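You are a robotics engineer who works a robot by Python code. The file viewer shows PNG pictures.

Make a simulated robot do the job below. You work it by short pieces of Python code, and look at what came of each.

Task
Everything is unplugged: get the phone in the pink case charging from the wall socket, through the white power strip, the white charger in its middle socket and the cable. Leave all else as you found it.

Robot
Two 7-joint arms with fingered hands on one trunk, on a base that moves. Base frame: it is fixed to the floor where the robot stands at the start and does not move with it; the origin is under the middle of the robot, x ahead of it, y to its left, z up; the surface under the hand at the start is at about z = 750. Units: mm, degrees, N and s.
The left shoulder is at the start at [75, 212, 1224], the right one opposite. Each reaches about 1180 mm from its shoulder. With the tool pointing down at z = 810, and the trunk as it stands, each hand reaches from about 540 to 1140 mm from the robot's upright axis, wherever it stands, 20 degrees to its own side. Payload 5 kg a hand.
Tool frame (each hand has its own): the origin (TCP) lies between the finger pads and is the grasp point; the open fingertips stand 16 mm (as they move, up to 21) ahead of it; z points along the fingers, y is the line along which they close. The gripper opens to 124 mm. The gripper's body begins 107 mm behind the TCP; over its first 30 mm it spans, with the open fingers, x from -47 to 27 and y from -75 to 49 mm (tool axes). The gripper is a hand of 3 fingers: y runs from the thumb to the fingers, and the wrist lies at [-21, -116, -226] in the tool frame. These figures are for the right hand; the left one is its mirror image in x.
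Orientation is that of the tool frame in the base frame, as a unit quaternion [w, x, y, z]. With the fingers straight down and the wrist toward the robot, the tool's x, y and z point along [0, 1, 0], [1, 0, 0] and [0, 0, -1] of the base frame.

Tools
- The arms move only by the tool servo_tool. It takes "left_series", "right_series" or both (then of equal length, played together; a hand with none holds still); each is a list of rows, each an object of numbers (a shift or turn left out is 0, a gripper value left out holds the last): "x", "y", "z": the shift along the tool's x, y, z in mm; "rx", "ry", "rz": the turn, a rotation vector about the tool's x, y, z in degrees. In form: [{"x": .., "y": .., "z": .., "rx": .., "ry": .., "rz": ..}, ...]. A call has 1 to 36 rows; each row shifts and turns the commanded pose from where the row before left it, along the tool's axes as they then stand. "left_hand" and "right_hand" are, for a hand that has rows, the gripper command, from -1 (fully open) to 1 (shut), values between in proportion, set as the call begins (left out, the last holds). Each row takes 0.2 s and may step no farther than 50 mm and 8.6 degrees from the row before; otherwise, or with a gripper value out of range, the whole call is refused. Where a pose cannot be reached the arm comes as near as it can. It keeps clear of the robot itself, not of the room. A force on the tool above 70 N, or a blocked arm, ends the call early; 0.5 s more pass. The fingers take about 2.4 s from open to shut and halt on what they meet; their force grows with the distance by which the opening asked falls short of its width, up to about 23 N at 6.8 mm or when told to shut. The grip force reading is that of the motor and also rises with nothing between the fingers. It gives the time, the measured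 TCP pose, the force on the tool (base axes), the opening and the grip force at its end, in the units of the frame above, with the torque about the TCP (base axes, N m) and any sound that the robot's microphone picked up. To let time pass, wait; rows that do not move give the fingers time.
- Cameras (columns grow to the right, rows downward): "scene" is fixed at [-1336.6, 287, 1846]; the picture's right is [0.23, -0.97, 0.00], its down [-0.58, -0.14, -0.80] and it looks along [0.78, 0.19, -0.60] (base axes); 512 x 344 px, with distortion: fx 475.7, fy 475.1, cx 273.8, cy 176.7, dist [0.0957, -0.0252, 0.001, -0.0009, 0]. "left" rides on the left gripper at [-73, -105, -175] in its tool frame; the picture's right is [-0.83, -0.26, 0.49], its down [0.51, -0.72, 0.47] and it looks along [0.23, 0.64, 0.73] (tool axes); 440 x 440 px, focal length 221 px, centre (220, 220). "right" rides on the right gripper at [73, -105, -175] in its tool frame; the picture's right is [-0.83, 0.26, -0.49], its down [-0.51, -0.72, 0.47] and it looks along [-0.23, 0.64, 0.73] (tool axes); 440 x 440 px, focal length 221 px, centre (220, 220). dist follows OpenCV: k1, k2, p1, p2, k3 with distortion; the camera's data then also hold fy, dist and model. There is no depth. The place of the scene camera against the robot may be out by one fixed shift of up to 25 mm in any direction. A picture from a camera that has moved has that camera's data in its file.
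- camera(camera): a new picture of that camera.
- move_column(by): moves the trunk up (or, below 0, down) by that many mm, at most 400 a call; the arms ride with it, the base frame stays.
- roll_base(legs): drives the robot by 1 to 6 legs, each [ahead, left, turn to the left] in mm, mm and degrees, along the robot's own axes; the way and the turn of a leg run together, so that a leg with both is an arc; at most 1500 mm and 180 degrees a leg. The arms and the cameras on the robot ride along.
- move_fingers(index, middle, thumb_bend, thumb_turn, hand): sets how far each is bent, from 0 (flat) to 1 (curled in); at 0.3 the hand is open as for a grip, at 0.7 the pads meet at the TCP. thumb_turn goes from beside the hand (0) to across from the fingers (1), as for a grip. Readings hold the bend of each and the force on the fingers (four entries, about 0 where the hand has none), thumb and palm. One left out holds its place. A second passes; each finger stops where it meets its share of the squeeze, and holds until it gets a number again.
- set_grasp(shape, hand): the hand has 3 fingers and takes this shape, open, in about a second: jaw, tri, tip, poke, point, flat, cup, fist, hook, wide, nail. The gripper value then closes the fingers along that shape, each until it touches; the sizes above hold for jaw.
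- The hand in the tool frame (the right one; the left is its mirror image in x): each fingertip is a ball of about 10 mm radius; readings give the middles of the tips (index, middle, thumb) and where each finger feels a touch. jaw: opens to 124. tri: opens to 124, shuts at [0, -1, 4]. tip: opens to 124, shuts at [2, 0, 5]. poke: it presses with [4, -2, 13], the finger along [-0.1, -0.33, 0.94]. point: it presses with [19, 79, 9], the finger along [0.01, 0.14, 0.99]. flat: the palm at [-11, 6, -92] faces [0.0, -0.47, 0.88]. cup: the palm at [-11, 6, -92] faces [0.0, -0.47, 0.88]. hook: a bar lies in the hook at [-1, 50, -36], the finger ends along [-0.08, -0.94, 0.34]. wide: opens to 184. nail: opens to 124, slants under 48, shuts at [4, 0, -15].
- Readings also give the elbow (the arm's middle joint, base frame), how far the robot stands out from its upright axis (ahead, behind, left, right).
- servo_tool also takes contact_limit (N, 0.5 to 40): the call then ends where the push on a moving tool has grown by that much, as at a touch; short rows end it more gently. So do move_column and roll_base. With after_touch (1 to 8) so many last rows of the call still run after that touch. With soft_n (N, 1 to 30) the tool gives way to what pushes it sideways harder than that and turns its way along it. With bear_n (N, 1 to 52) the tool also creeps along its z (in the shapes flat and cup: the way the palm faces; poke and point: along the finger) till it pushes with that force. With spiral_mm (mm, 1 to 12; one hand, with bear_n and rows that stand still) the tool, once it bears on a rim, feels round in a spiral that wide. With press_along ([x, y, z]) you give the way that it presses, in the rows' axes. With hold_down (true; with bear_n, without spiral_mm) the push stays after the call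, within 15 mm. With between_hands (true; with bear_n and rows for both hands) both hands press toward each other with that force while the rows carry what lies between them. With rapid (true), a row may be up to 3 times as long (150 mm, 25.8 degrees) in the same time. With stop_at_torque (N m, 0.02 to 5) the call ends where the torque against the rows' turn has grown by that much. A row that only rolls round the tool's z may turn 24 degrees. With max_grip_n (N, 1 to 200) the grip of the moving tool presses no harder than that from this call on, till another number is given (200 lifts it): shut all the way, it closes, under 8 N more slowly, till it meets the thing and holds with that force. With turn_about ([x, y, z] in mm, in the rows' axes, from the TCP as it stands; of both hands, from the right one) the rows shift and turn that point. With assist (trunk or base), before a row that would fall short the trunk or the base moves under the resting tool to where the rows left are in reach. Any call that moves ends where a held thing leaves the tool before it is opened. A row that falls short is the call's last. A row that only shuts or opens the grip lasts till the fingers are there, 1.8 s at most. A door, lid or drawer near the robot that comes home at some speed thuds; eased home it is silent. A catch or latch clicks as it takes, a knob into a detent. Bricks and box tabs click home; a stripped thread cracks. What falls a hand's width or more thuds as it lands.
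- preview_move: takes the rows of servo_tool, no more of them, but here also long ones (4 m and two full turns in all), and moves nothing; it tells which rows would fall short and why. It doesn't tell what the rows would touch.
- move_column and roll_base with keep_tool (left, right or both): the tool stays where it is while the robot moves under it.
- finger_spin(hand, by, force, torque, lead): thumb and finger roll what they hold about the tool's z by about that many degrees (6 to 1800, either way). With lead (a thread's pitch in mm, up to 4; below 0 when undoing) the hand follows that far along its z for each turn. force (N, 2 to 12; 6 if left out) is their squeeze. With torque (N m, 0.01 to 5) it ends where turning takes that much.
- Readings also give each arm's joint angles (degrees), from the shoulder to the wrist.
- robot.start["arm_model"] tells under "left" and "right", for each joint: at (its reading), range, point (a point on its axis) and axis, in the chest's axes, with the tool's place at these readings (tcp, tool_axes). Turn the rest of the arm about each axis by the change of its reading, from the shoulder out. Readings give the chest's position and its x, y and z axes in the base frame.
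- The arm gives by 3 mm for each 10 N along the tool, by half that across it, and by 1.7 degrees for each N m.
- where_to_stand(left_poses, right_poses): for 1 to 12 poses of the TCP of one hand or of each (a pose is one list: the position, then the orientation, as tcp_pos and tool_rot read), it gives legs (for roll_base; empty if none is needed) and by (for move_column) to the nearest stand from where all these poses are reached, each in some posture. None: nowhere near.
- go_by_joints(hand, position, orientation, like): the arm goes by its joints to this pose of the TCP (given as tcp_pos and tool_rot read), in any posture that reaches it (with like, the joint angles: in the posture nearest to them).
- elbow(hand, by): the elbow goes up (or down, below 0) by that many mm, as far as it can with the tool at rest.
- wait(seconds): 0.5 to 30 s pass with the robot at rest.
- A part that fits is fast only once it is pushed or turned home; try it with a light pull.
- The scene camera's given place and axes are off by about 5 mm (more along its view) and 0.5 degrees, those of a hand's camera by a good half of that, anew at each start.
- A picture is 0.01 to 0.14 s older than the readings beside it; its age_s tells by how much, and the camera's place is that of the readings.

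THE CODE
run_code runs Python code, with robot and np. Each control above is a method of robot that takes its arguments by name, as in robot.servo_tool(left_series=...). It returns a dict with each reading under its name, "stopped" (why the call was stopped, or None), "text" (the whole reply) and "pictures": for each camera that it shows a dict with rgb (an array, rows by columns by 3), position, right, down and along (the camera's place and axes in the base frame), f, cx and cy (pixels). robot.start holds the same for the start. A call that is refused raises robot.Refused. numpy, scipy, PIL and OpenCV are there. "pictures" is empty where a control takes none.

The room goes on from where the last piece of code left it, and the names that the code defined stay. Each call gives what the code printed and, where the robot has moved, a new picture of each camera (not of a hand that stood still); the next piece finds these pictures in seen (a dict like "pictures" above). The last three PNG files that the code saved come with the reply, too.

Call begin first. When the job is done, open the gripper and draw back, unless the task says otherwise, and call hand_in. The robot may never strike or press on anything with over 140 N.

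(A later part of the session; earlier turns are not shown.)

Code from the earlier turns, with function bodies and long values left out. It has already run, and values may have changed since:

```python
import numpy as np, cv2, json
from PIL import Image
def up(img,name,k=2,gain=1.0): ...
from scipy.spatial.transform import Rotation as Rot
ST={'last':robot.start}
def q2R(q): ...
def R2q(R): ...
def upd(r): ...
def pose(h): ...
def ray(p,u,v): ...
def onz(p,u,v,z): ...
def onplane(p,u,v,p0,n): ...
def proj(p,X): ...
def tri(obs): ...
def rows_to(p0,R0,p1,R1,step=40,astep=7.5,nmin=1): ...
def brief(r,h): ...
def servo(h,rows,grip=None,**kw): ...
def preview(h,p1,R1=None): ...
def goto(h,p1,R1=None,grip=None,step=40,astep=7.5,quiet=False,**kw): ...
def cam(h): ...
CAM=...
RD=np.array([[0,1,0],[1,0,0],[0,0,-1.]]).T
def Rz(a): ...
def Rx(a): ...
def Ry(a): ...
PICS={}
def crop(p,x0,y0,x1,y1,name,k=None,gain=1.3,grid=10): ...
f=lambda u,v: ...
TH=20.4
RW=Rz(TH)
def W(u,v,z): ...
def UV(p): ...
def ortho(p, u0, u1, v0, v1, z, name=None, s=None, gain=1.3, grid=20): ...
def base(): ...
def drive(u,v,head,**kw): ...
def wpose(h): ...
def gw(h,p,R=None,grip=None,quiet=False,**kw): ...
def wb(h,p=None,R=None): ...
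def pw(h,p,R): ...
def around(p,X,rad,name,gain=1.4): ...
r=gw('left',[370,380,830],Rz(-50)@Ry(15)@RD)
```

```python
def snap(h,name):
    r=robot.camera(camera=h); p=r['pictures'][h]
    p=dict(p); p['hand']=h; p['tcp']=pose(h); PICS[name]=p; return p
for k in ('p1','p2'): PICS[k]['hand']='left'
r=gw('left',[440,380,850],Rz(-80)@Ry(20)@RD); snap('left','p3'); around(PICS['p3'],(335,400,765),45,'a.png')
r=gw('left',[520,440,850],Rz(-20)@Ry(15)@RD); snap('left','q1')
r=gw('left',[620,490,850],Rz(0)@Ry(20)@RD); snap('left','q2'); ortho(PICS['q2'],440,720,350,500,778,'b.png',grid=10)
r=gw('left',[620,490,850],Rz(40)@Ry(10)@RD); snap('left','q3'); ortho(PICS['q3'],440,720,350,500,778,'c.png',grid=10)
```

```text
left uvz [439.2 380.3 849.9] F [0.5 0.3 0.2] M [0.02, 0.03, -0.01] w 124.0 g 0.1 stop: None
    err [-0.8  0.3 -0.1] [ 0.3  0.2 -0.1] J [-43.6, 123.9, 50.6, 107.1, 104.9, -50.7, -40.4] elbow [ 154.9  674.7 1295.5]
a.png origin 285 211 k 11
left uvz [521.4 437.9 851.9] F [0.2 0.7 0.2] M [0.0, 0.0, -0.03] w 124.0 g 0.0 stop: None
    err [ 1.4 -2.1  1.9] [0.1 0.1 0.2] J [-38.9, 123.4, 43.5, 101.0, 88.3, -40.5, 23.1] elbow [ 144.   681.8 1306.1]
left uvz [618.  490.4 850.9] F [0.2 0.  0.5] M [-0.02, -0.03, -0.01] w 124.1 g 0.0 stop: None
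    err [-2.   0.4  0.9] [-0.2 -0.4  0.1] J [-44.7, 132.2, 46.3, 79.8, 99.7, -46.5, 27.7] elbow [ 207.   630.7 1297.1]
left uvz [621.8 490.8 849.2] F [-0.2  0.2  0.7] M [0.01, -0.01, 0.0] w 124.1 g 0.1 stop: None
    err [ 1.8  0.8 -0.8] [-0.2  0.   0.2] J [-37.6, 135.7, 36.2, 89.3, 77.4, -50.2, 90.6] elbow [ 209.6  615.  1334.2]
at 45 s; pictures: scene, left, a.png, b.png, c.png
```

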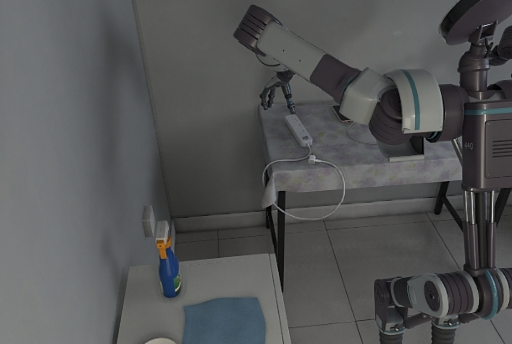

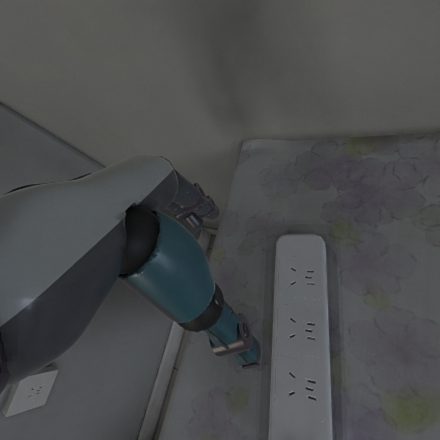

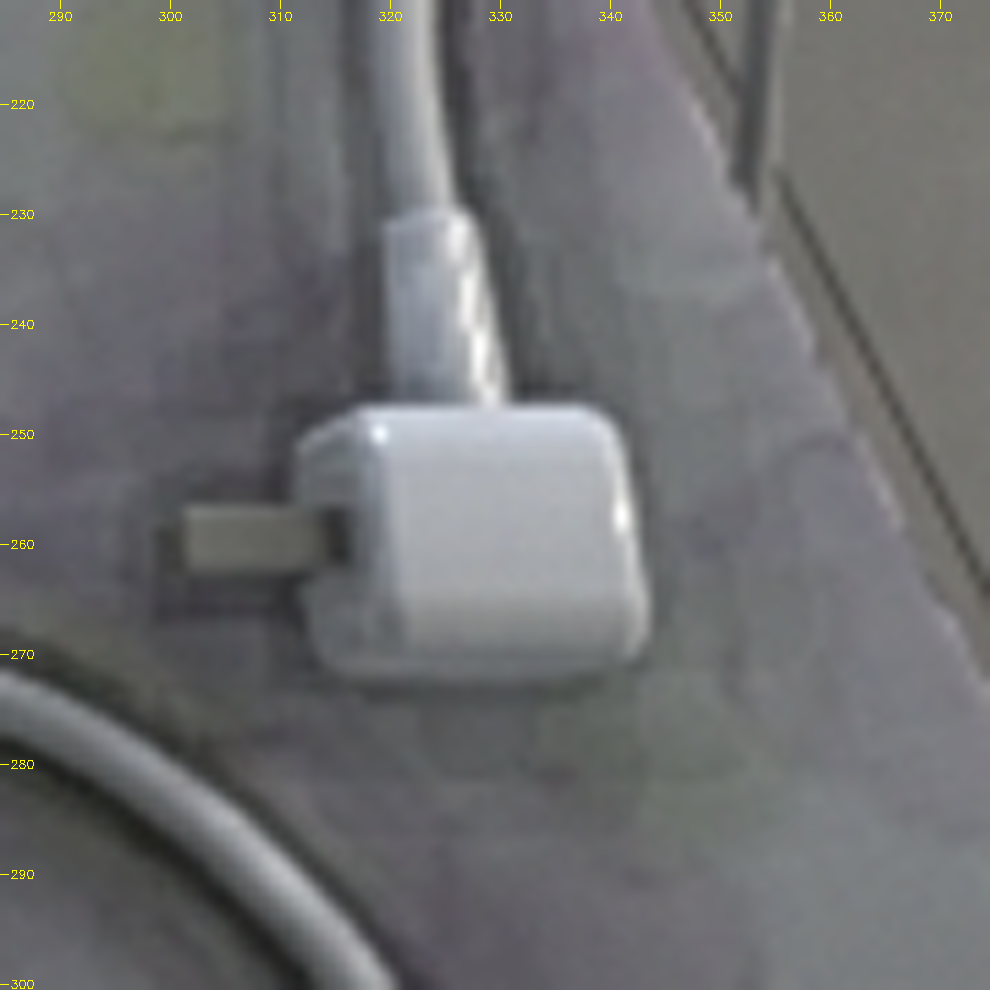

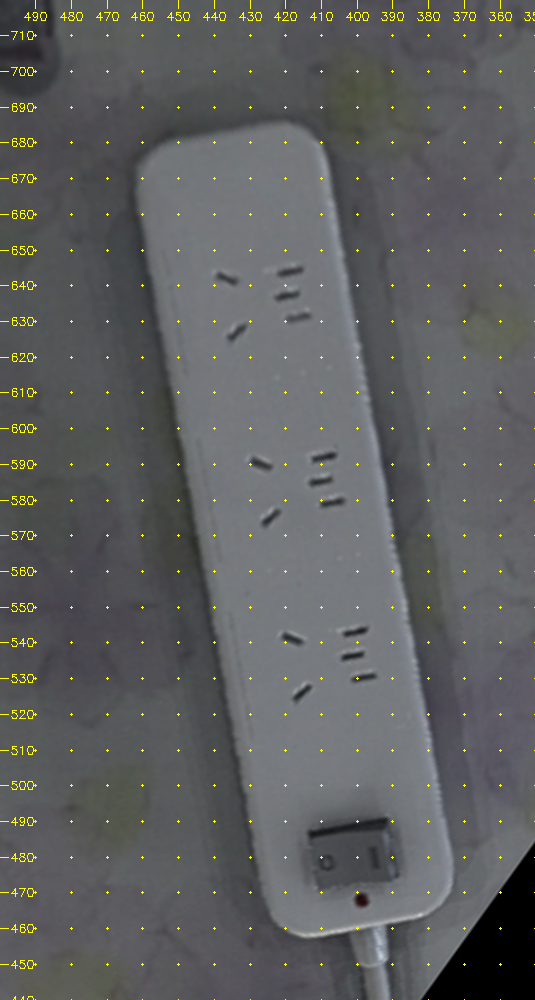

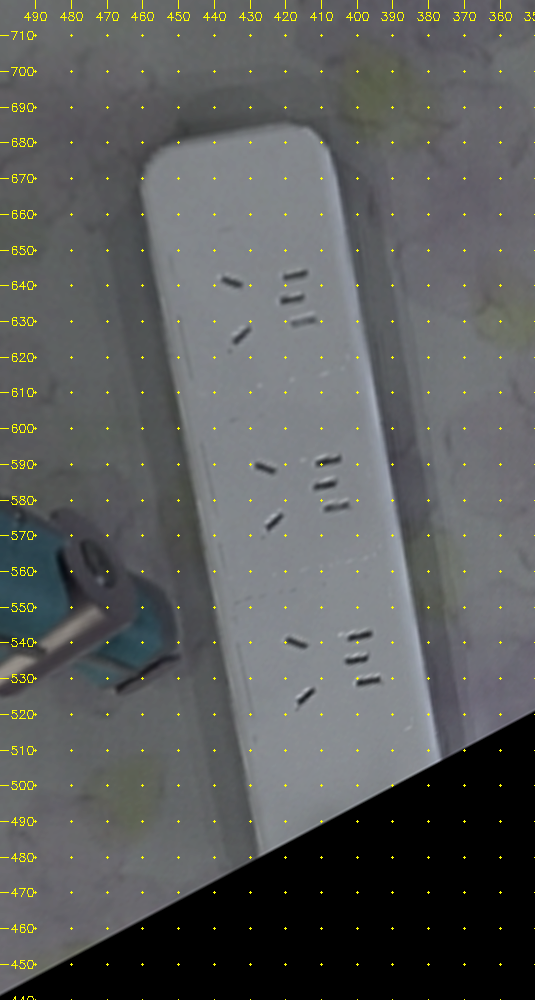

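```python
r=gw('left',[640,260,850],Rz(10)@RD); snap('left','f1'); around(PICS['f1'],(635,175,755),50,'a.png')
r=gw('left',[600,150,840],Rz(-30)@RD); snap('left','c1'); around(PICS['c1'],(600,-25,760),50,'b.png')
r=gw('left',[660,40,840],Rz(-10)@Ry(20)@RD); snap('left','c2'); ortho(PICS['c2'],550,730,-110,70,755,'c.png',grid=10)
```

```text
left uvz [637.1 258.9 850.8] F [-0.5 -0.   0.3] M [0.02, -0.01, -0.02] w 124.1 g 0.0 stop: None
    err [-2.9 -1.1  0.8] [ 0.4  0.  -0.2] J [-47.1, 144.9, 50.6, 97.2, 54.5, -50.4, 91.3] elbow [ 270.2  549.  1304. ]
a.png origin 273 220 k 10
left uvz [601.7 151.1 838.5] F [ 0.5 -0.3 -0.1] M [-0.01, -0.01, -0.01] w 124.1 g 0.1 stop: None
    err [ 1.7  1.1 -1.5] [-0.3 -0.1 -0.1] J [-48.3, 146.8, 52.2, 98.2, 62.0, -29.5, 55.6] elbow [ 284.1  530.4 1294.5]
b.png origin 277 126 k 10
left uvz [619.3 118.4 838.3] F [-0.5 -0.   0. ] M [0.01, -0.01, -0.04] w 124.1 g 0.1 stop: None
    err [-40.7  78.4  -1.7] [ -4.9 -13.2 -13.8] J [-65.8, 146.8, 79.2, 91.8, 64.6, -52.1, 44.3] elbow [ 293.2  531.6 1176.9]
at 50 s; pictures: scene, left, a.png, b.png, c.png
```

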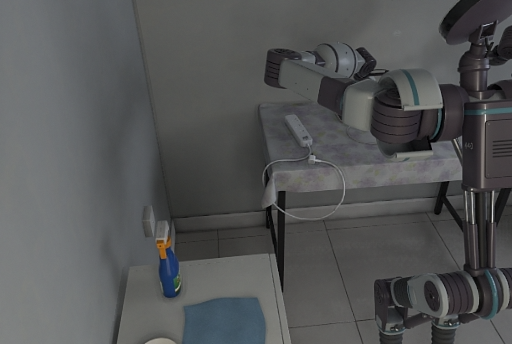

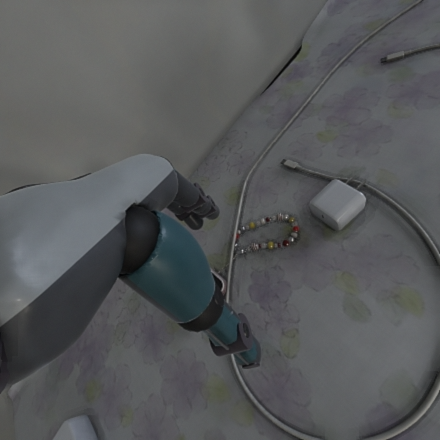

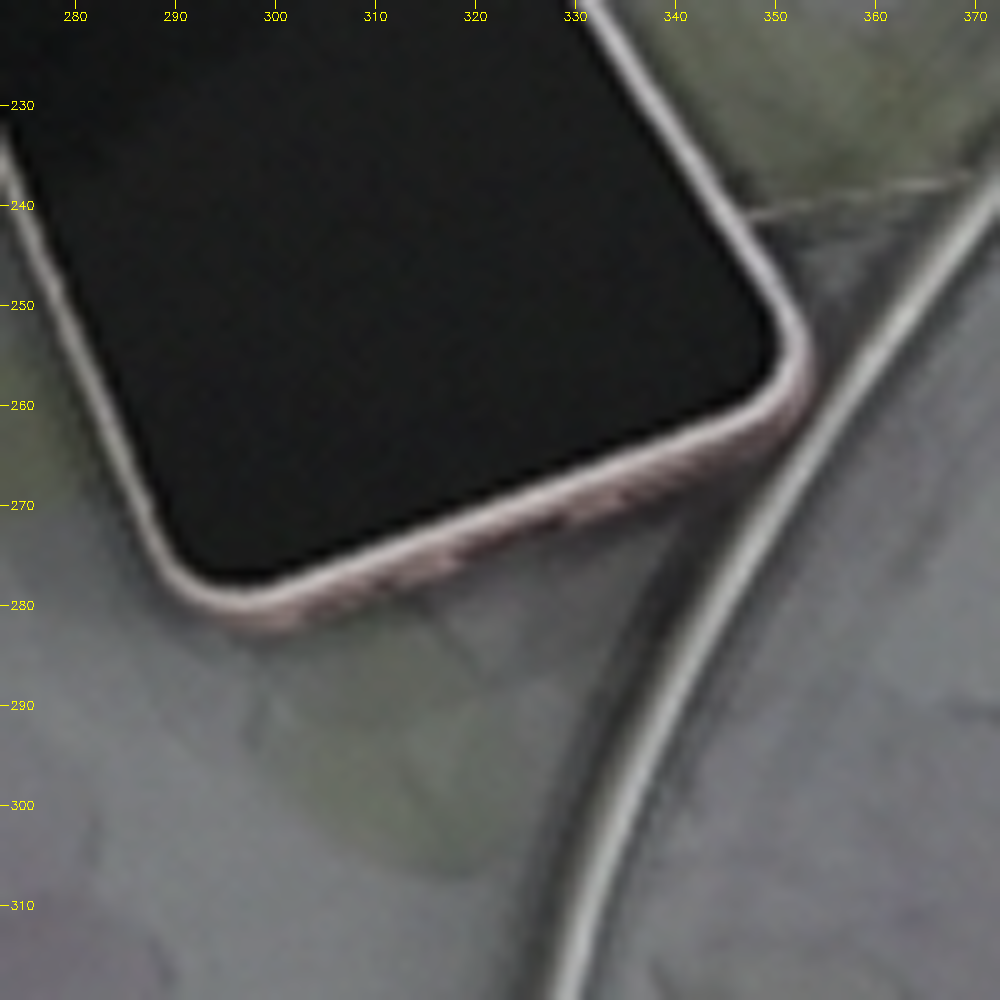

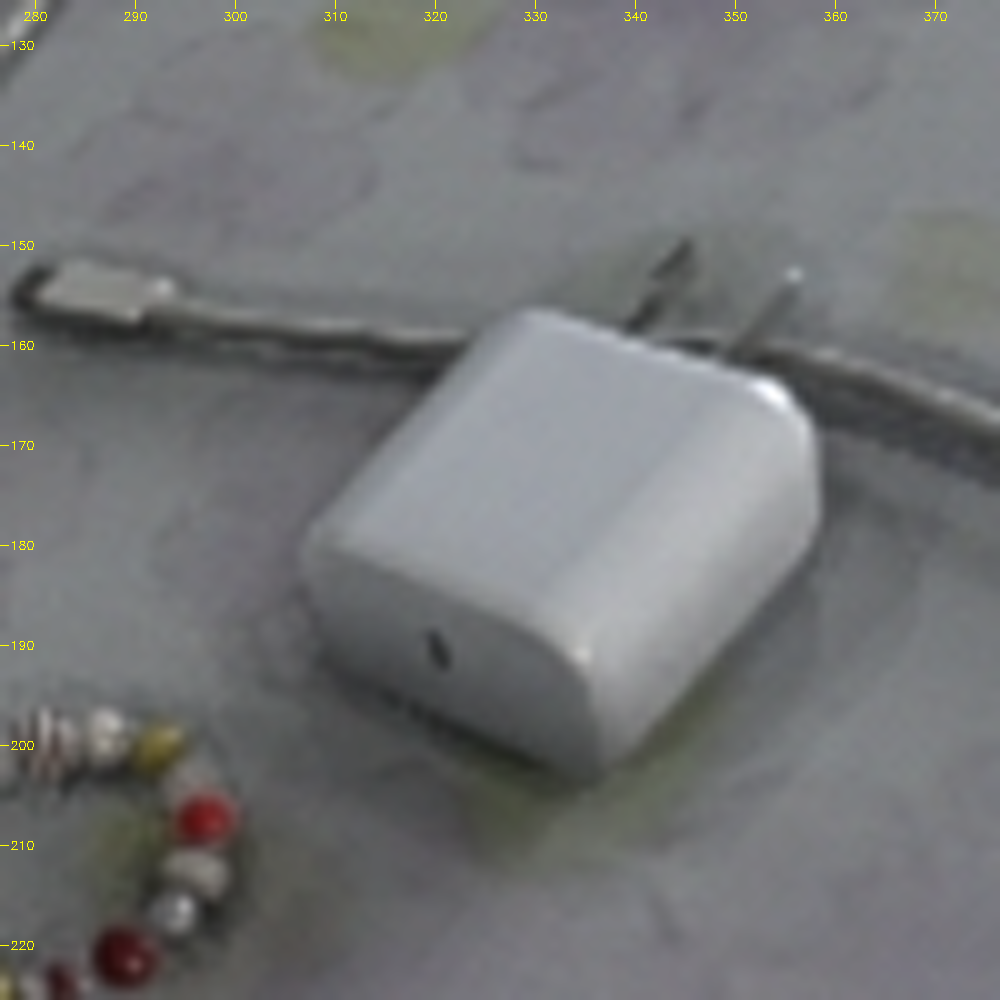

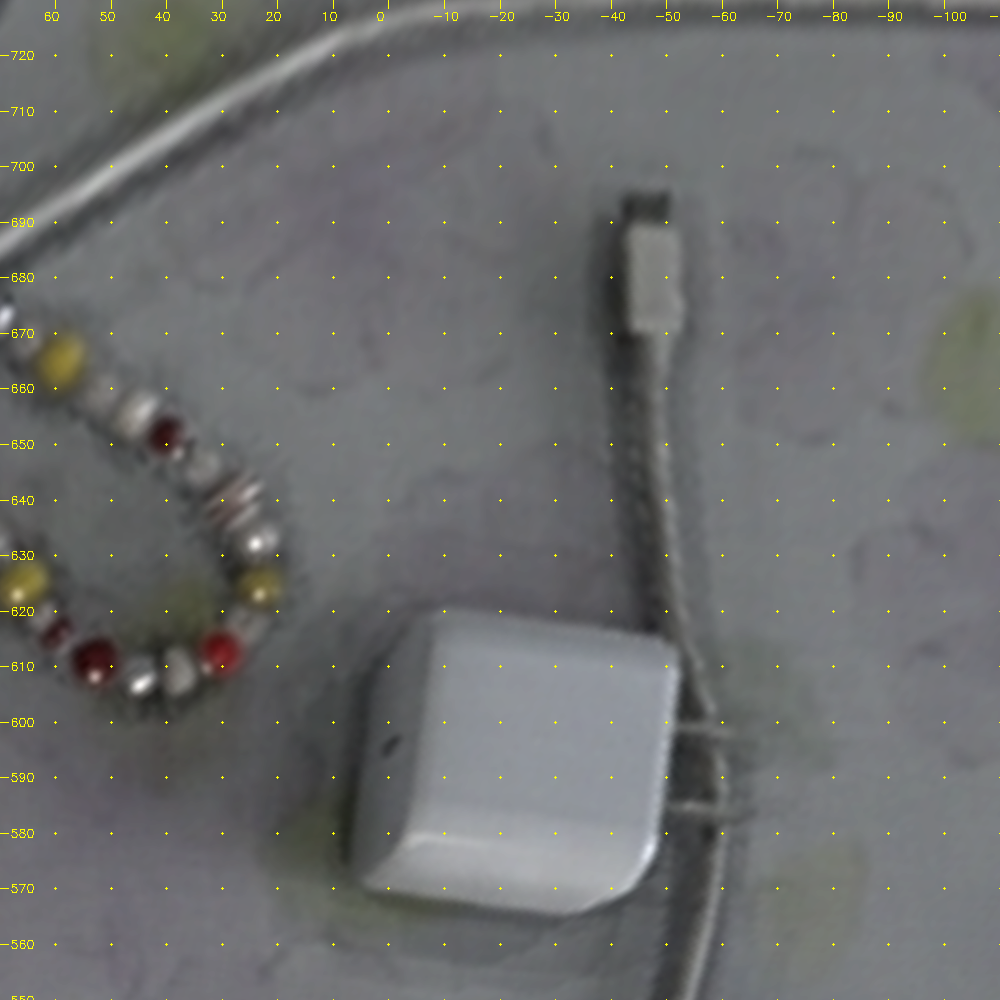

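```python
AM=robot.start['arm_model']
def chest(r=None):
    r=r or ST['last']; return np.array(r['chest position'],float), np.array(r['chest axes'],float).T
def fk_chest(h,J):
    m=AM[h]; R=np.eye(3); t=np.zeros(3); pts=[]
    for i in range(7):
        a=np.array(m['axis'][i]); a=a/np.linalg.norm(a); p=np.array(m['point'][i])
        pts.append(R@p+t)
        Ri=Rot.from_rotvec(a*np.radians(J[i]-m['at'][i])).as_matrix()
        t=R@(p-Ri@p)+t; R=R@Ri
    return R@np.array(m['tcp'])+t, R@np.array(m['tool_axes']).T, np.array(pts)
def fkw(h,J,ch=None):
    c,C=ch or chest(); p,R,pts=fk_chest(h,J)
    return UV(c+C@p), RW.T@C@R, (c+pts@C.T)@RW
for h in ('left','right'):
    p,R,pts=fkw(h,ST['last'][h+'_joint angles']); q,Q=wpose(h)
    print(h,p-q,np.degrees(Rot.from_matrix(R@Q.T).as_rotvec()),pts[3]-UV(ST['last'][h+'_elbow']))
print(chest())
r=gw('left',[560,400,950],RD)
r=upd(robot.elbow(hand='left',by=-300)); wb('left')
r=upd(robot.elbow(hand='right',by=-250)); wb('right')
```

```text
left [-0.5  0.5  0.2] [ 0.   0.  -0.1] [-0.7 -3.9  0.9]
right [ 1.4 -0.2  0.6] [0.1 0.1 0. ] [-1.3 -1.8  0.8]
(array([-156.5,   25.7, 1227.8]), array([[ 0.8, -0.4,  0.4],
       [ 0.3,  0.9,  0.2],
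       [-0.5,  0. ,  0.9]]))
left uvz [557.2 401.8 950.5] F [ 0.2  0.3 -0.2] M [-0.01, -0.02, 0.02] w 124.1 g 0.1 stop: None
    err [-2.8  1.8  0.5] [-0.4 -0.3 -0.4] J [-42.9, 117.4, 62.1, 110.8, 61.5, -52.3, 59.2] elbow [ 115.1  703.6 1278.6]
left uvz [558.3 400.  949.4] F [ 0.4  0.4 -0.5] M [-0.02, -0.02, -0.03] w 124.1 g 0.1 stop: None J [-65.3, 115.1, 90.2, 110.8, 58.1, -62.3, 53.3] elbow [ 107.3  711.2 1198.5]
right uvz [ 408.  -218.4  999. ] F [-0.3  0.   0.5] M [-0.03, -0.01, 0.01] w 123.8 g 0.1 stop: None J [54.0, 49.1, -8.2, 134.4, 46.0, -103.3, 37.7] elbow [  54.2 -490.7  944.7]
at 57 s; pictures: scene, left
```

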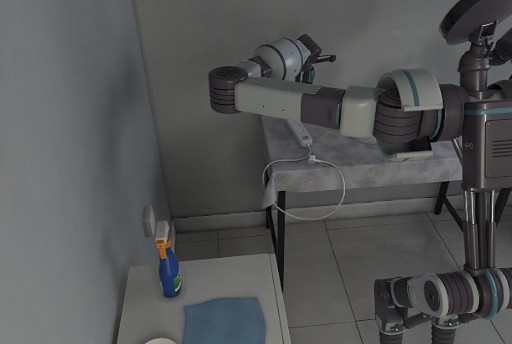

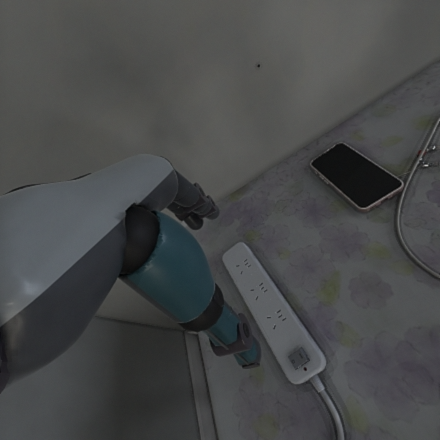

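```python
from scipy.optimize import least_squares
LIM=np.array(AM['left']['range'],float)
def ik(h,p,R,J0,ch=None,wj=0.02,pref=None):
    ch=ch or chest(); pref=np.array(J0 if pref is None else pref,float)
    def f(J):
        q,Q,_=fkw(h,J,ch)
        return np.r_[q-np.array(p),5*np.degrees(Rot.from_matrix(Q@R.T).as_rotvec()),wj*(J-pref)]
    s=least_squares(f,np.clip(J0,LIM[:,0]+1.01,LIM[:,1]-1.01),bounds=(LIM[:,0]+1,LIM[:,1]-1))
    e=f(s.x); return s.x,np.linalg.norm(e[:3]),np.linalg.norm(e[3:6])/5
for p in ([560,400,950],[450,600,1000],[400,550,1000]):
  for J0 in ([50,45,0,120,45,-100,30],[20,60,30,120,45,-90,30]):
    J,e,a=ik('left',p,RD,J0); print(p,J,round(e,1),round(a,1),fkw('left',J)[2][3])
J0=np.array(ST['last']['left_joint angles']); J,e,a=ik('left',[560,400,1000],RD,[50,45,0,120,45,-100,30])
for t in np.linspace(0,1,7):
    q,Q,pts=fkw('left',J0+(J-J0)*t); print(q,pts[3],pts[6])
```

```text
[560, 400, 950] [ 62.8  37.1 -14.4 110.5  35.3 -95.   23. ] 0.0 0.0 [118.4 575.4 917.9]
[560, 400, 950] [ 62.   34.  -11.5 110.5  32.9 -96.9  20.2] 0.0 0.0 [121.8 555.8 903.1]
[450, 600, 1000] [ 45.7  51.7  12.8 113.6  53.2 -94.3  10.4] 0.0 0.0 [-10.  672.7 951.5]
[450, 600, 1000] [ 43.4  58.2   9.8 113.6  57.5 -88.4  14.5] 0.0 0.0 [-31.8 702.1 989.3]
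[400, 550, 1000] [ 40.5  49.6  16.6 124.2  52.6 -98.7  15.7] 0.0 0.0 [-32.7 662.9 929.9]
[400, 550, 1000] [ 35.3  60.7  13.8 124.2  58.6 -88.5  22.7] 0.0 0.0 [-68.3 713.1 997.7]
[558.7 400.7 950.7] [ 107.3  711.3 1203.6] [ 475.7  422.7 1132. ]
[ 520.6  607.9 1027.1] [   2.2  752.9 1251.1] [ 430.4  569.1 1202.1]
[ 435.   750.3 1046.1] [ -98.4  770.1 1218. ] [ 356.8  683.3 1218.3]
[373.9 794.5 995.2] [-146.3  760.6 1123.4] [ 307.9  733.9 1174.8]
[390.4 735.  927.6] [-113.8  723.8 1012.2] [ 326.2  703.6 1115. ]
[473.8 591.6 917.2] [ -5.3 661.1 937.6] [ 403.1  593.3 1104.9]
[ 560.  400. 1000.] [142.9 576.2 940.1] [ 477.4  421.4 1181.6]
at 57 s; pictures: none, as the robot has not moved
```

```python
def gj(h,p,R,like):
    r=upd(robot.go_by_joints(hand=h,position=[float(x) for x in W(*p)],orientation=R2q(RW@R),like=[float(x) for x in like])); wb(h,p,R); return r
r=gw('left',[480,520,1030],RD)
J,e,a=ik('left',[480,520,1030],RD,[50,60,0,120,55,-90,20]); print(J,e,a)
try: r=gj('left',[480,520,1030],RD,J)
except robot.Refused as ex: print(ex)
```

```text
left uvz [ 480.7  516.8 1029.9] F [-0.6  0.1 -0.3] M [-0.07, -0.02, 0.0] w 124.1 g 0.2 stop: None
    err [ 0.7 -3.2 -0.1] [ 0.1 -0.1 -0. ] J [-44.6, 99.4, 74.8, 116.1, 70.1, -60.5, 40.5] elbow [ -18.9  758.1 1250.7]
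[ 56.2  56.2  -4.3 115.9  54.2 -92.4  23.1] 0.0011159378913819541 0.0002346416665771366
left uvz [ 479.5  519.6 1029.1] F [ 0.1  0.9 -0.3] M [0.01, 0.02, -0.04] w 124.1 g 0.0 stop: None
    err [-0.5 -0.4 -0.9] [-0.1  0.2  0.2] J [58.5, 62.8, -10.8, 115.9, 58.2, -86.8, 27.5] elbow [  13.4  715.3 1048.2]
at 65 s; pictures: scene, left
```

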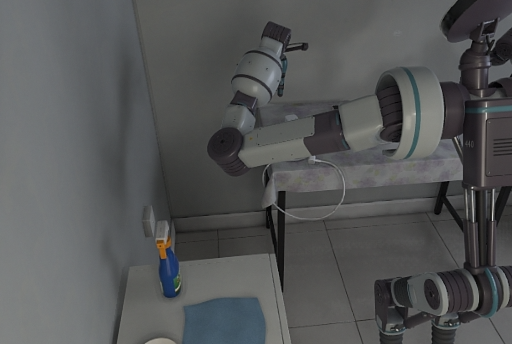

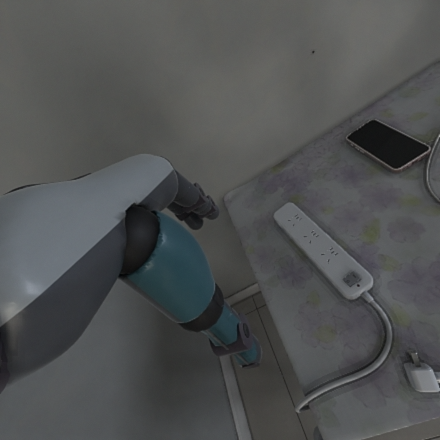

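```python
r=gw('right',[660,-330,840],Rz(0)@Ry(15)@RD); snap('right','g1'); ortho(PICS['g1'],600,720,-320,-200,755,'a.png',grid=10,gain=1.1)
r=gw('right',[620,-290,850],Rz(45)@Ry(10)@RD); snap('right','g2')
r=gw('right',[620,-130,840],Rz(15)@Ry(10)@RD); snap('right','g3'); around(PICS['g3'],(620,-40,760),70,'b.png',gain=1.1)
r=gw('right',[600,-100,850],Rz(-40)@Ry(15)@RD); snap('right','g4')
r=gw('right',[560,60,850],Rz(0)@Ry(0)@RD); snap('right','g5'); around(PICS['g5'],(635,175,755),45,'c.png',gain=1.2)
```

```text
right uvz [ 658.3 -329.9  838.9] F [ 0.6 -0.2  0. ] M [-0.01, -0.03, 0.01] w 123.8 g 0.1 stop: None
    err [-1.7  0.1 -1.1] [0.1 0.  0.4] J [72.9, 37.0, -23.7, 76.1, 41.5, -87.0, 10.0] elbow [ 180.5 -406.8  971.1]
right uvz [ 620.7 -290.3  849.7] F [ 0.  -0.9 -0.6] M [0.03, -0.04, -0.03] w 123.8 g 0.2 stop: None
    err [ 0.7 -0.3 -0.3] [-0.3 -0.1 -0.4] J [70.8, 39.8, -23.6, 80.6, 61.9, -86.0, -30.0] elbow [ 162.3 -426.9  971.4]
right uvz [ 619.4 -130.8  841.5] F [ 0.2 -0.5 -0.2] M [-0.01, 0.01, 0.04] w 123.8 g 0.1 stop: None
    err [-0.6 -0.8  1.5] [0.1 0.4 0.1] J [68.9, 29.5, -28.5, 92.4, 38.5, -88.7, 13.1] elbow [ 181.5 -349.6  921.7]
b.png origin 71 156 k 7
right uvz [600.  -99.6 849. ] F [-0.3 -0.1 -0.2] M [0.01, -0.0, 0.01] w 123.8 g 0.2 stop: None
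    err [ 0.   0.4 -1. ] [ 0.2 -0.1  0.2] J [68.3, 19.4, -26.6, 94.3, 14.5, -111.8, 61.9] elbow [ 200.4 -273.   895.4]
right uvz [561.6  60.7 851. ] F [ 0.5  0.2 -0.3] M [-0.01, -0.02, 0.0] w 123.8 g 0.1 stop: None
    err [1.6 0.7 1. ] [ 0.1  0.1 -0. ] J [66.6, 19.1, -41.1, 106.5, 14.9, -94.8, 44.3] elbow [ 189.1 -265.3  879.6]
c.png origin 87 157 k 11
at 75 s; pictures: scene, right, a.png, b.png, c.png
```

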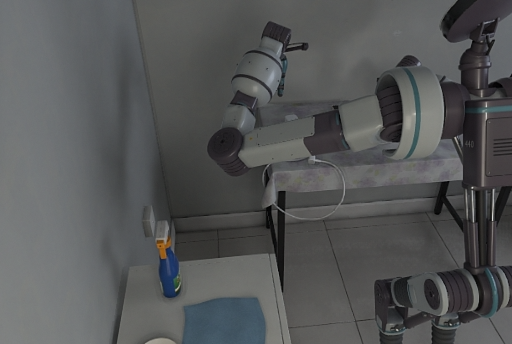

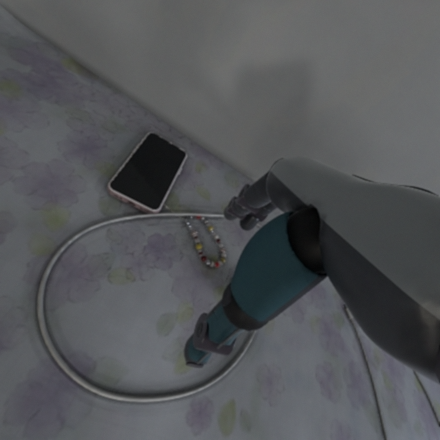

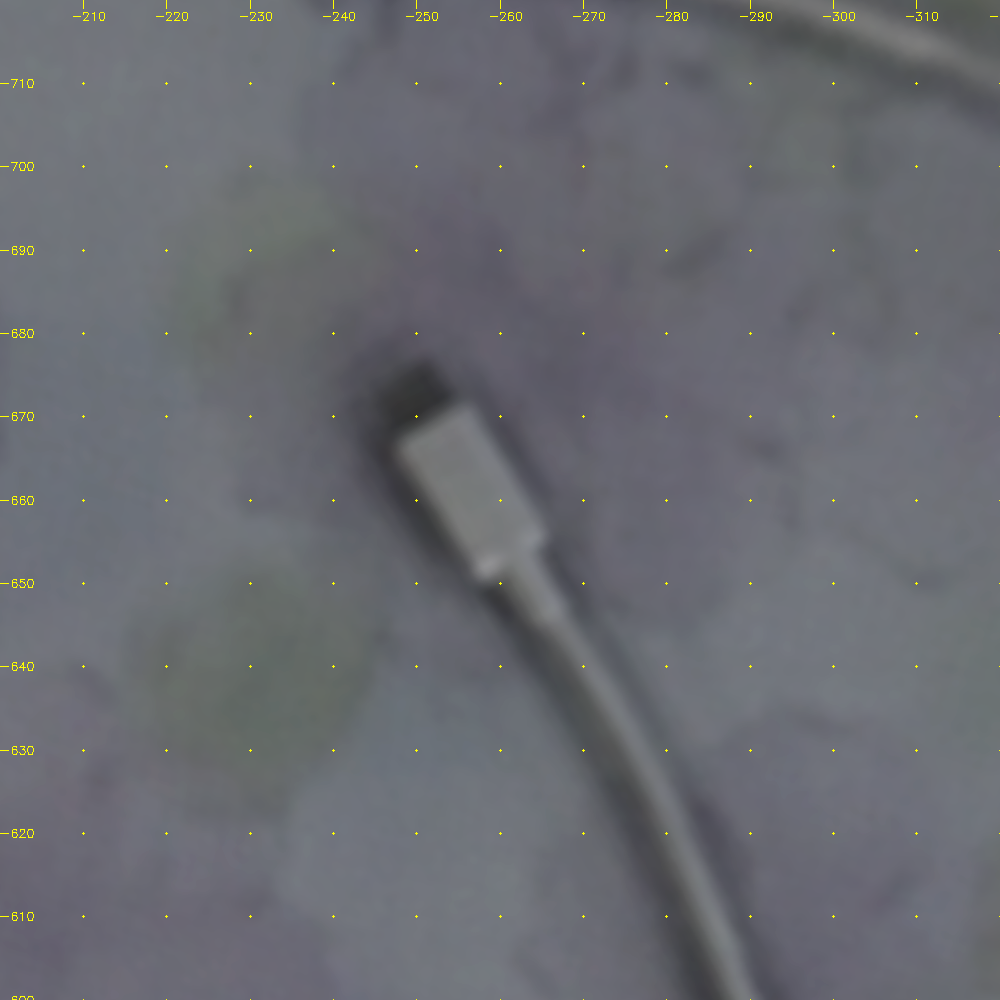

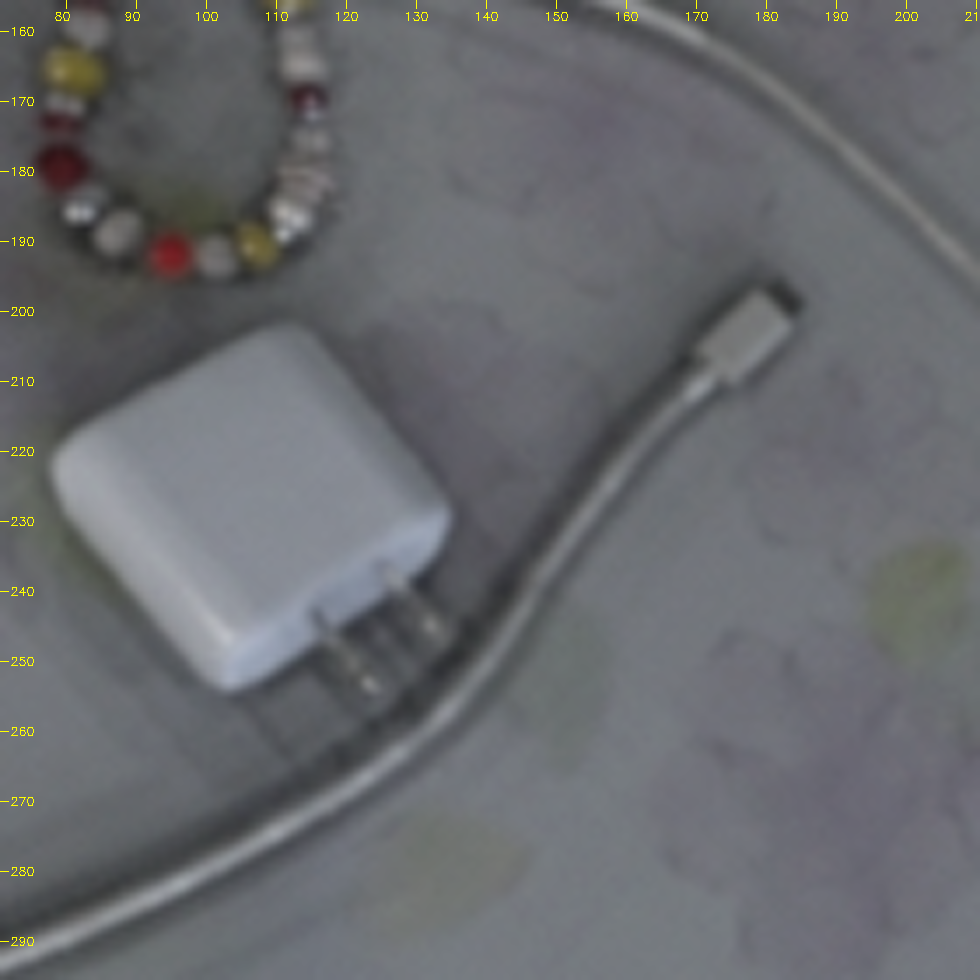

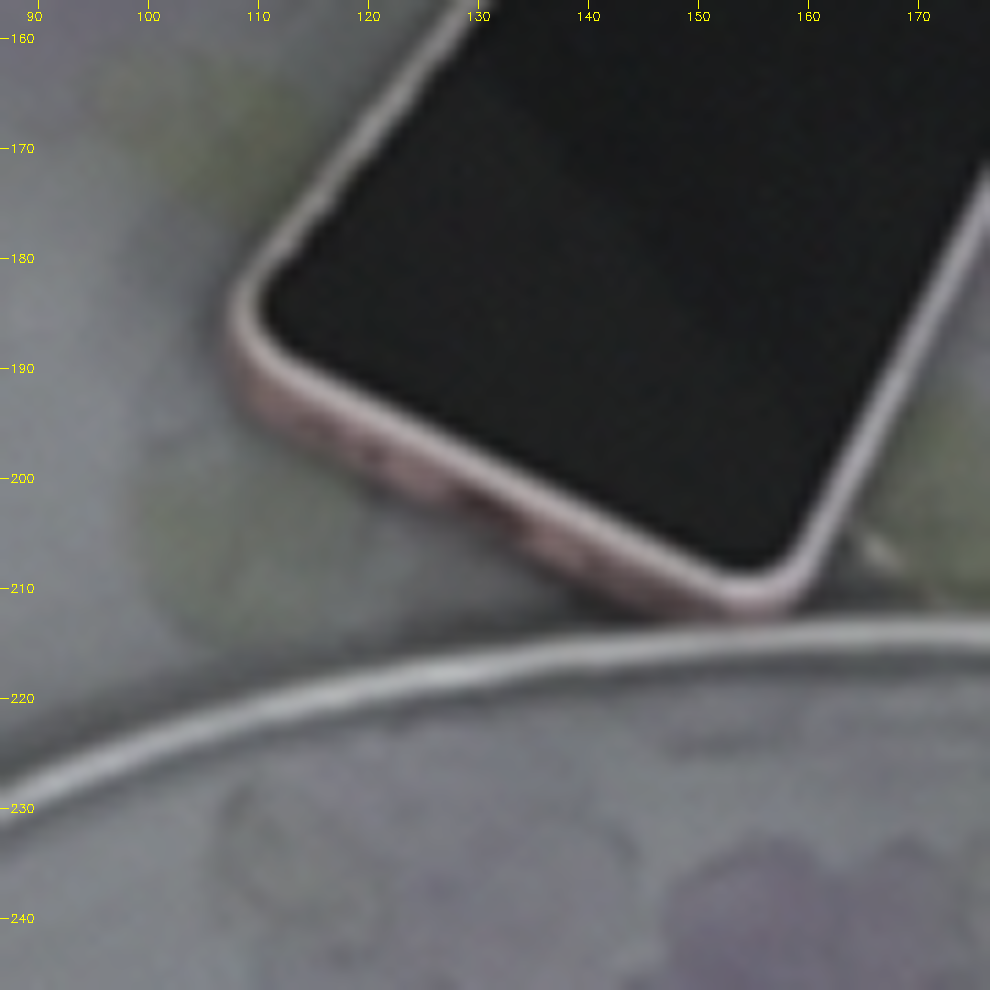

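```python
for k,p in PICS.items():
    if 'tcp' in p:
        t,R=p['tcp']; M=R.T@np.array([p['right'],p['down'],p['along']]).T
        print(k,p['hand'],R.T@(p['position']-t),np.round(np.degrees(Rot.from_matrix(CAM[p['hand']][1].T@M).as_rotvec()),2).tolist())
# hand masks
def handmask(h):
    m=np.zeros((440,440),np.uint8)
    poly=np.array([(0,185),(90,165),(140,148),(175,152),(228,205),(222,228),(205,240),(228,280),(255,310),(268,345),(268,372),(238,375),(205,360),(195,340),(170,325),(120,290),(80,355),(0,405)])
    if h=='right': poly[:,0]=439-poly[:,0]
    cv2.fillPoly(m,[poly],255); return m
HM={h:handmask(h) for h in ('left','right')}
def feat(p,z=750,s=1.0):
    u0,u1,v0,v1=310,830,-540,550
    us=u1-(np.arange(int((u1-u0)*s))+.5)/s; vs=v1-(np.arange(int((v1-v0)*s))+.5)/s
    Vv,Uu=np.meshgrid(vs,us); X=np.stack([Uu,Vv,np.full_like(Uu,z)],-1)@RW.T
    m=proj(p,X).astype(np.float32); dep=(X-p['position'])@p['along']; dist=np.linalg.norm(X-p['position'],axis=-1)
    im=cv2.remap(p['rgb'],m[...,0],m[...,1],cv2.INTER_CUBIC).astype(np.float32)
    ok=(cv2.remap(255-HM[p['hand']],m[...,0],m[...,1],cv2.INTER_NEAREST)>0)&(dep>50)&(dist<480)
    lg=np.log(im+5); c=np.stack([lg[...,1]-lg[...,2],lg[...,0]-lg[...,1],0.35*lg.mean(-1)],-1)
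    c=cv2.GaussianBlur(c,(0,0),1.2)-cv2.GaussianBlur(c,(0,0),7)
    return c.astype(np.float32),ok,X,im
names=['p1','p2','p3','q1','q2','q3','f1','c1','c2','g1','g2','g3','g4','g5']
FE={k:feat(PICS[k]) for k in names}
c,ok,X,im=FE['f1']; Image.fromarray(np.clip(128+c*2500*ok[...,None],0,255).astype(np.uint8)).save('a.png')
c,ok,X,im=FE['g5']; Image.fromarray(np.clip(128+c*2500*ok[...,None],0,255).astype(np.uint8)).save('b.png')
```

```text
p3 left [ -74.7 -104.8 -175.5] [-0.01, -0.34, -0.02]
q1 left [ -72.8 -107.2 -174.2] [0.22, -0.12, -0.14]
q2 left [ -72.7 -105.1 -175.8] [0.02, -0.2, -0.12]
q3 left [ -72.2 -107.4 -175.3] [0.16, -0.17, -0.12]
f1 left [ -72.1 -105.1 -175.4] [0.07, -0.04, -0.04]
c1 left [ -74.1 -105.6 -176.5] [0.13, -0.17, -0.31]
c2 left [ -72.5 -108.4 -176.4] [0.1, -0.03, 0.11]
g1 right [  75.3 -107.1 -174.7] [0.17, 0.03, 0.1]
g2 right [  74.7 -106.4 -175.7] [0.25, -0.14, -0.09]
g3 right [  73.8 -105.6 -173.9] [0.14, 0.07, 0.04]
g4 right [  72.5 -105.1 -175.9] [0.04, -0.01, 0.04]
g5 right [  73.  -107.  -174.2] [0.04, 0.03, -0.03]
at 75 s; pictures: a.png, b.png
```

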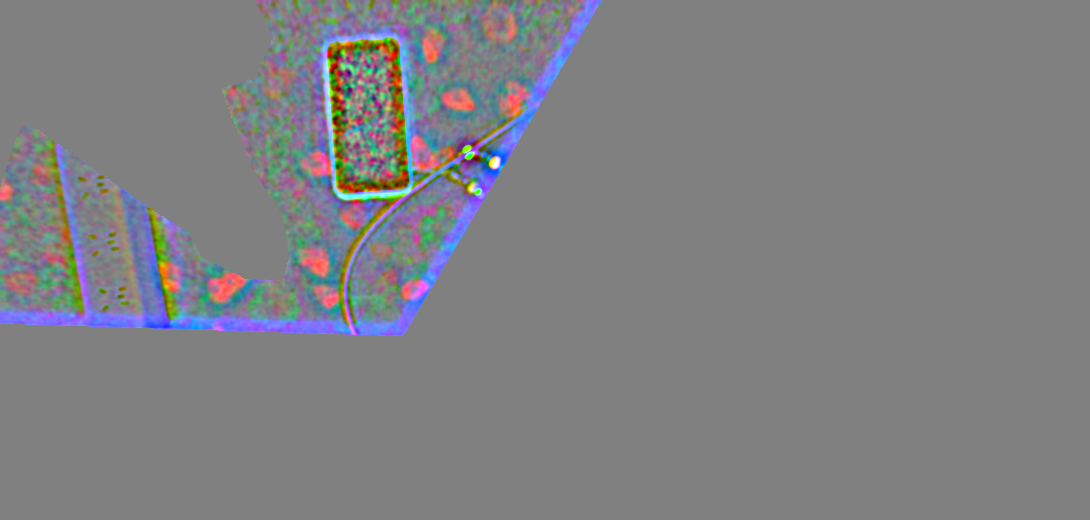

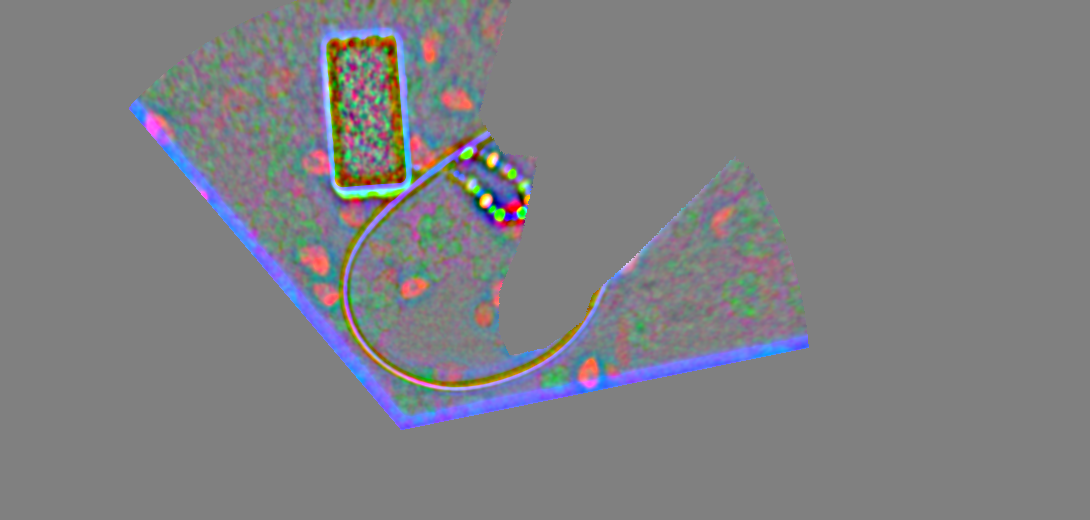

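```python
r=robot.camera(camera='right'); print(r.keys()); print(r['text'])
print(ST['last']['right_tcp_pos'],ST['last']['right_tool_rot'],PICS['g5']['position'],r['pictures']['right']['position'])
for i in range(3):
    r=upd(robot.wait(seconds=1)); c=cam('right'); print(r['right_tcp_pos'],r['right_tool_rot'],r['right_joint angles'],c['position'],r['chest position'],r['robot x, y, heading'])
for i in range(4):
    r=servo('right',[dict(z=-3 if i%2==0 else 3)]); c=cam('right'); t,R=pose('right'); print(r['right_tcp_pos'],c['position'],R.T@(c['position']-t),R.T@(r['pictures']['right']['position']-t),W(*fkw('right',r['right_joint angles'])[0])-t)
```

```text
dict_keys(['stopped', 'text', 'taken', 'pictures'])
taken
[505.2, 252.6, 851.0] [-0.001, 0.571, 0.821, 0.0] [ 379.8  283.6 1025.4] [ 379.8  283.6 1025.4]
[505.3, 252.7, 851.0] [-0.001, 0.571, 0.821, 0.0] [66.6, 19.1, -41.1, 106.5, 14.9, -94.8, 44.3] [ 379.9  283.7 1025.4] [-157.6, 25.1, 1233.2] [-214.5, 2.0, 21.0]
[505.3, 252.7, 851.0] [-0.001, 0.571, 0.821, 0.0] [66.6, 19.1, -41.1, 106.5, 14.9, -94.8, 44.3] [ 379.9  283.7 1025.4] [-157.6, 25.1, 1233.2] [-214.5, 2.0, 21.0]
[505.3, 252.7, 851.0] [-0.001, 0.571, 0.821, 0.0] [66.6, 19.1, -41.1, 106.5, 14.9, -94.8, 44.3] [ 379.9  283.7 1025.4] [-157.6, 25.1, 1233.2] [-214.5, 2.0, 21.0]
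Traceback (most recent call last):
  File "code24", line 7, in <module>
    r=servo('right',[dict(z=-3 if i%2==0 else 3)]); c=cam('right'); t,R=pose('right'); print(r['right_tcp_pos'],c['position'],R.T@(c['position']-t),R.T@(r['pictures']['right']['position']-t),W(*fkw('right',r['right_joint angles'])[0])-t)
                                                                                                                                                         ~~~~~~~~~~~~~^^^^^^^^^
KeyError: 'right'
at 79 s; pictures: scene
```

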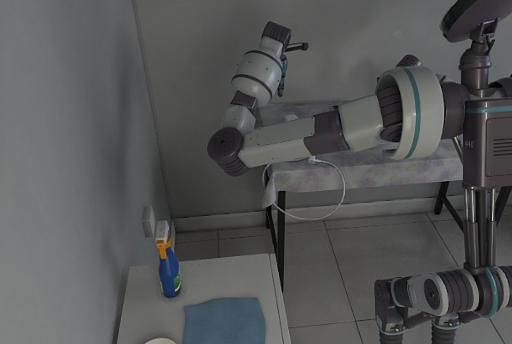

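```python
wb('right')
for i in range(9):
    r=servo('right',[dict(z=3 if i%2==0 else -3),{},{}]); c=cam('right'); t,R=pose('right'); 
    print(np.array(r['right_tcp_pos']),c['position'],R.T@(c['position']-t),W(*fkw('right',r['right_joint angles'])[0]),r['chest position'],r['right_joint angles'])
    c=dict(c);c['hand']='right';c['tcp']=(t,R);PICS['n%d'%i]=c
```

```text
right uvz [560.4  60.8 852. ] F [ 0.1 -0.3 -0.5] M [0.01, 0.03, 0.0] w 123.8 g 0.1 stop: None J [66.7, 19.1, -41.1, 106.6, 15.0, -95.1, 44.2] elbow [ 189.1 -265.3  879.6]
[504.8 252.1 850.5] [ 379.7  284.5 1026.1] [  74.2 -106.2 -175.4] [505.8 251.2 850.3] [-157.5, 25.1, 1233.2] [66.6, 19.1, -41.1, 106.5, 14.9, -94.9, 44.2]
[504.4 251.8 853.1] [ 378.5  283.9 1029.4] [  74.2 -107.1 -176.1] [504.  251.7 853.5] [-157.6, 25.1, 1233.2] [66.7, 19.0, -41.0, 106.8, 15.0, -95.3, 44.2]
[503.6 251.9 851.1] [ 379.7  284.3 1026.3] [  73.8 -105.1 -175. ] [504.9 251.8 849.5] [-157.5, 25.1, 1233.2] [66.5, 19.0, -41.1, 106.5, 14.8, -94.9, 44.2]
[505.4 252.1 854.3] [ 380.2  285.1 1029.3] [  74.8 -106.1 -174.8] [505.  251.6 853.1] [-157.6, 25.1, 1233.2] [66.7, 19.0, -41.0, 106.7, 14.9, -95.2, 44.2]
[504.8 252.5 851.2] [ 380.8  285.4 1027. ] [  74.3 -105.  -175.6] [505.5 251.5 850. ] [-157.5, 25.1, 1233.2] [66.5, 19.0, -41.0, 106.5, 14.8, -94.9, 44.2]
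[504.5 253.1 854.1] [ 379.1  285.7 1029.1] [  74.5 -106.4 -174.8] [504.8 252.5 852.7] [-157.6, 25.2, 1233.2] [66.7, 18.9, -41.0, 106.6, 14.9, -95.2, 44.2]
[505.4 252.7 850.8] [ 379.6  285.4 1027. ] [  74.7 -106.8 -176. ] [505.3 252.4 850.4] [-157.5, 25.1, 1233.2] [66.5, 18.9, -41.0, 106.5, 14.7, -94.9, 44.2]
[503.2 253.1 853.1] [ 379.6  285.1 1028.4] [  73.3 -104.9 -175.1] [504.7 253.6 853.3] [-157.6, 25.1, 1233.2] [66.7, 18.8, -41.0, 106.6, 14.8, -95.1, 44.1]
[502.8 253.5 850.8] [ 379.4  284.7 1025.9] [  72.5 -105.  -174.9] [505.2 252.4 850.4] [-157.5, 25.1, 1233.2] [66.5, 18.9, -41.0, 106.5, 14.7, -94.9, 44.2]
at 85 s; pictures: scene
```

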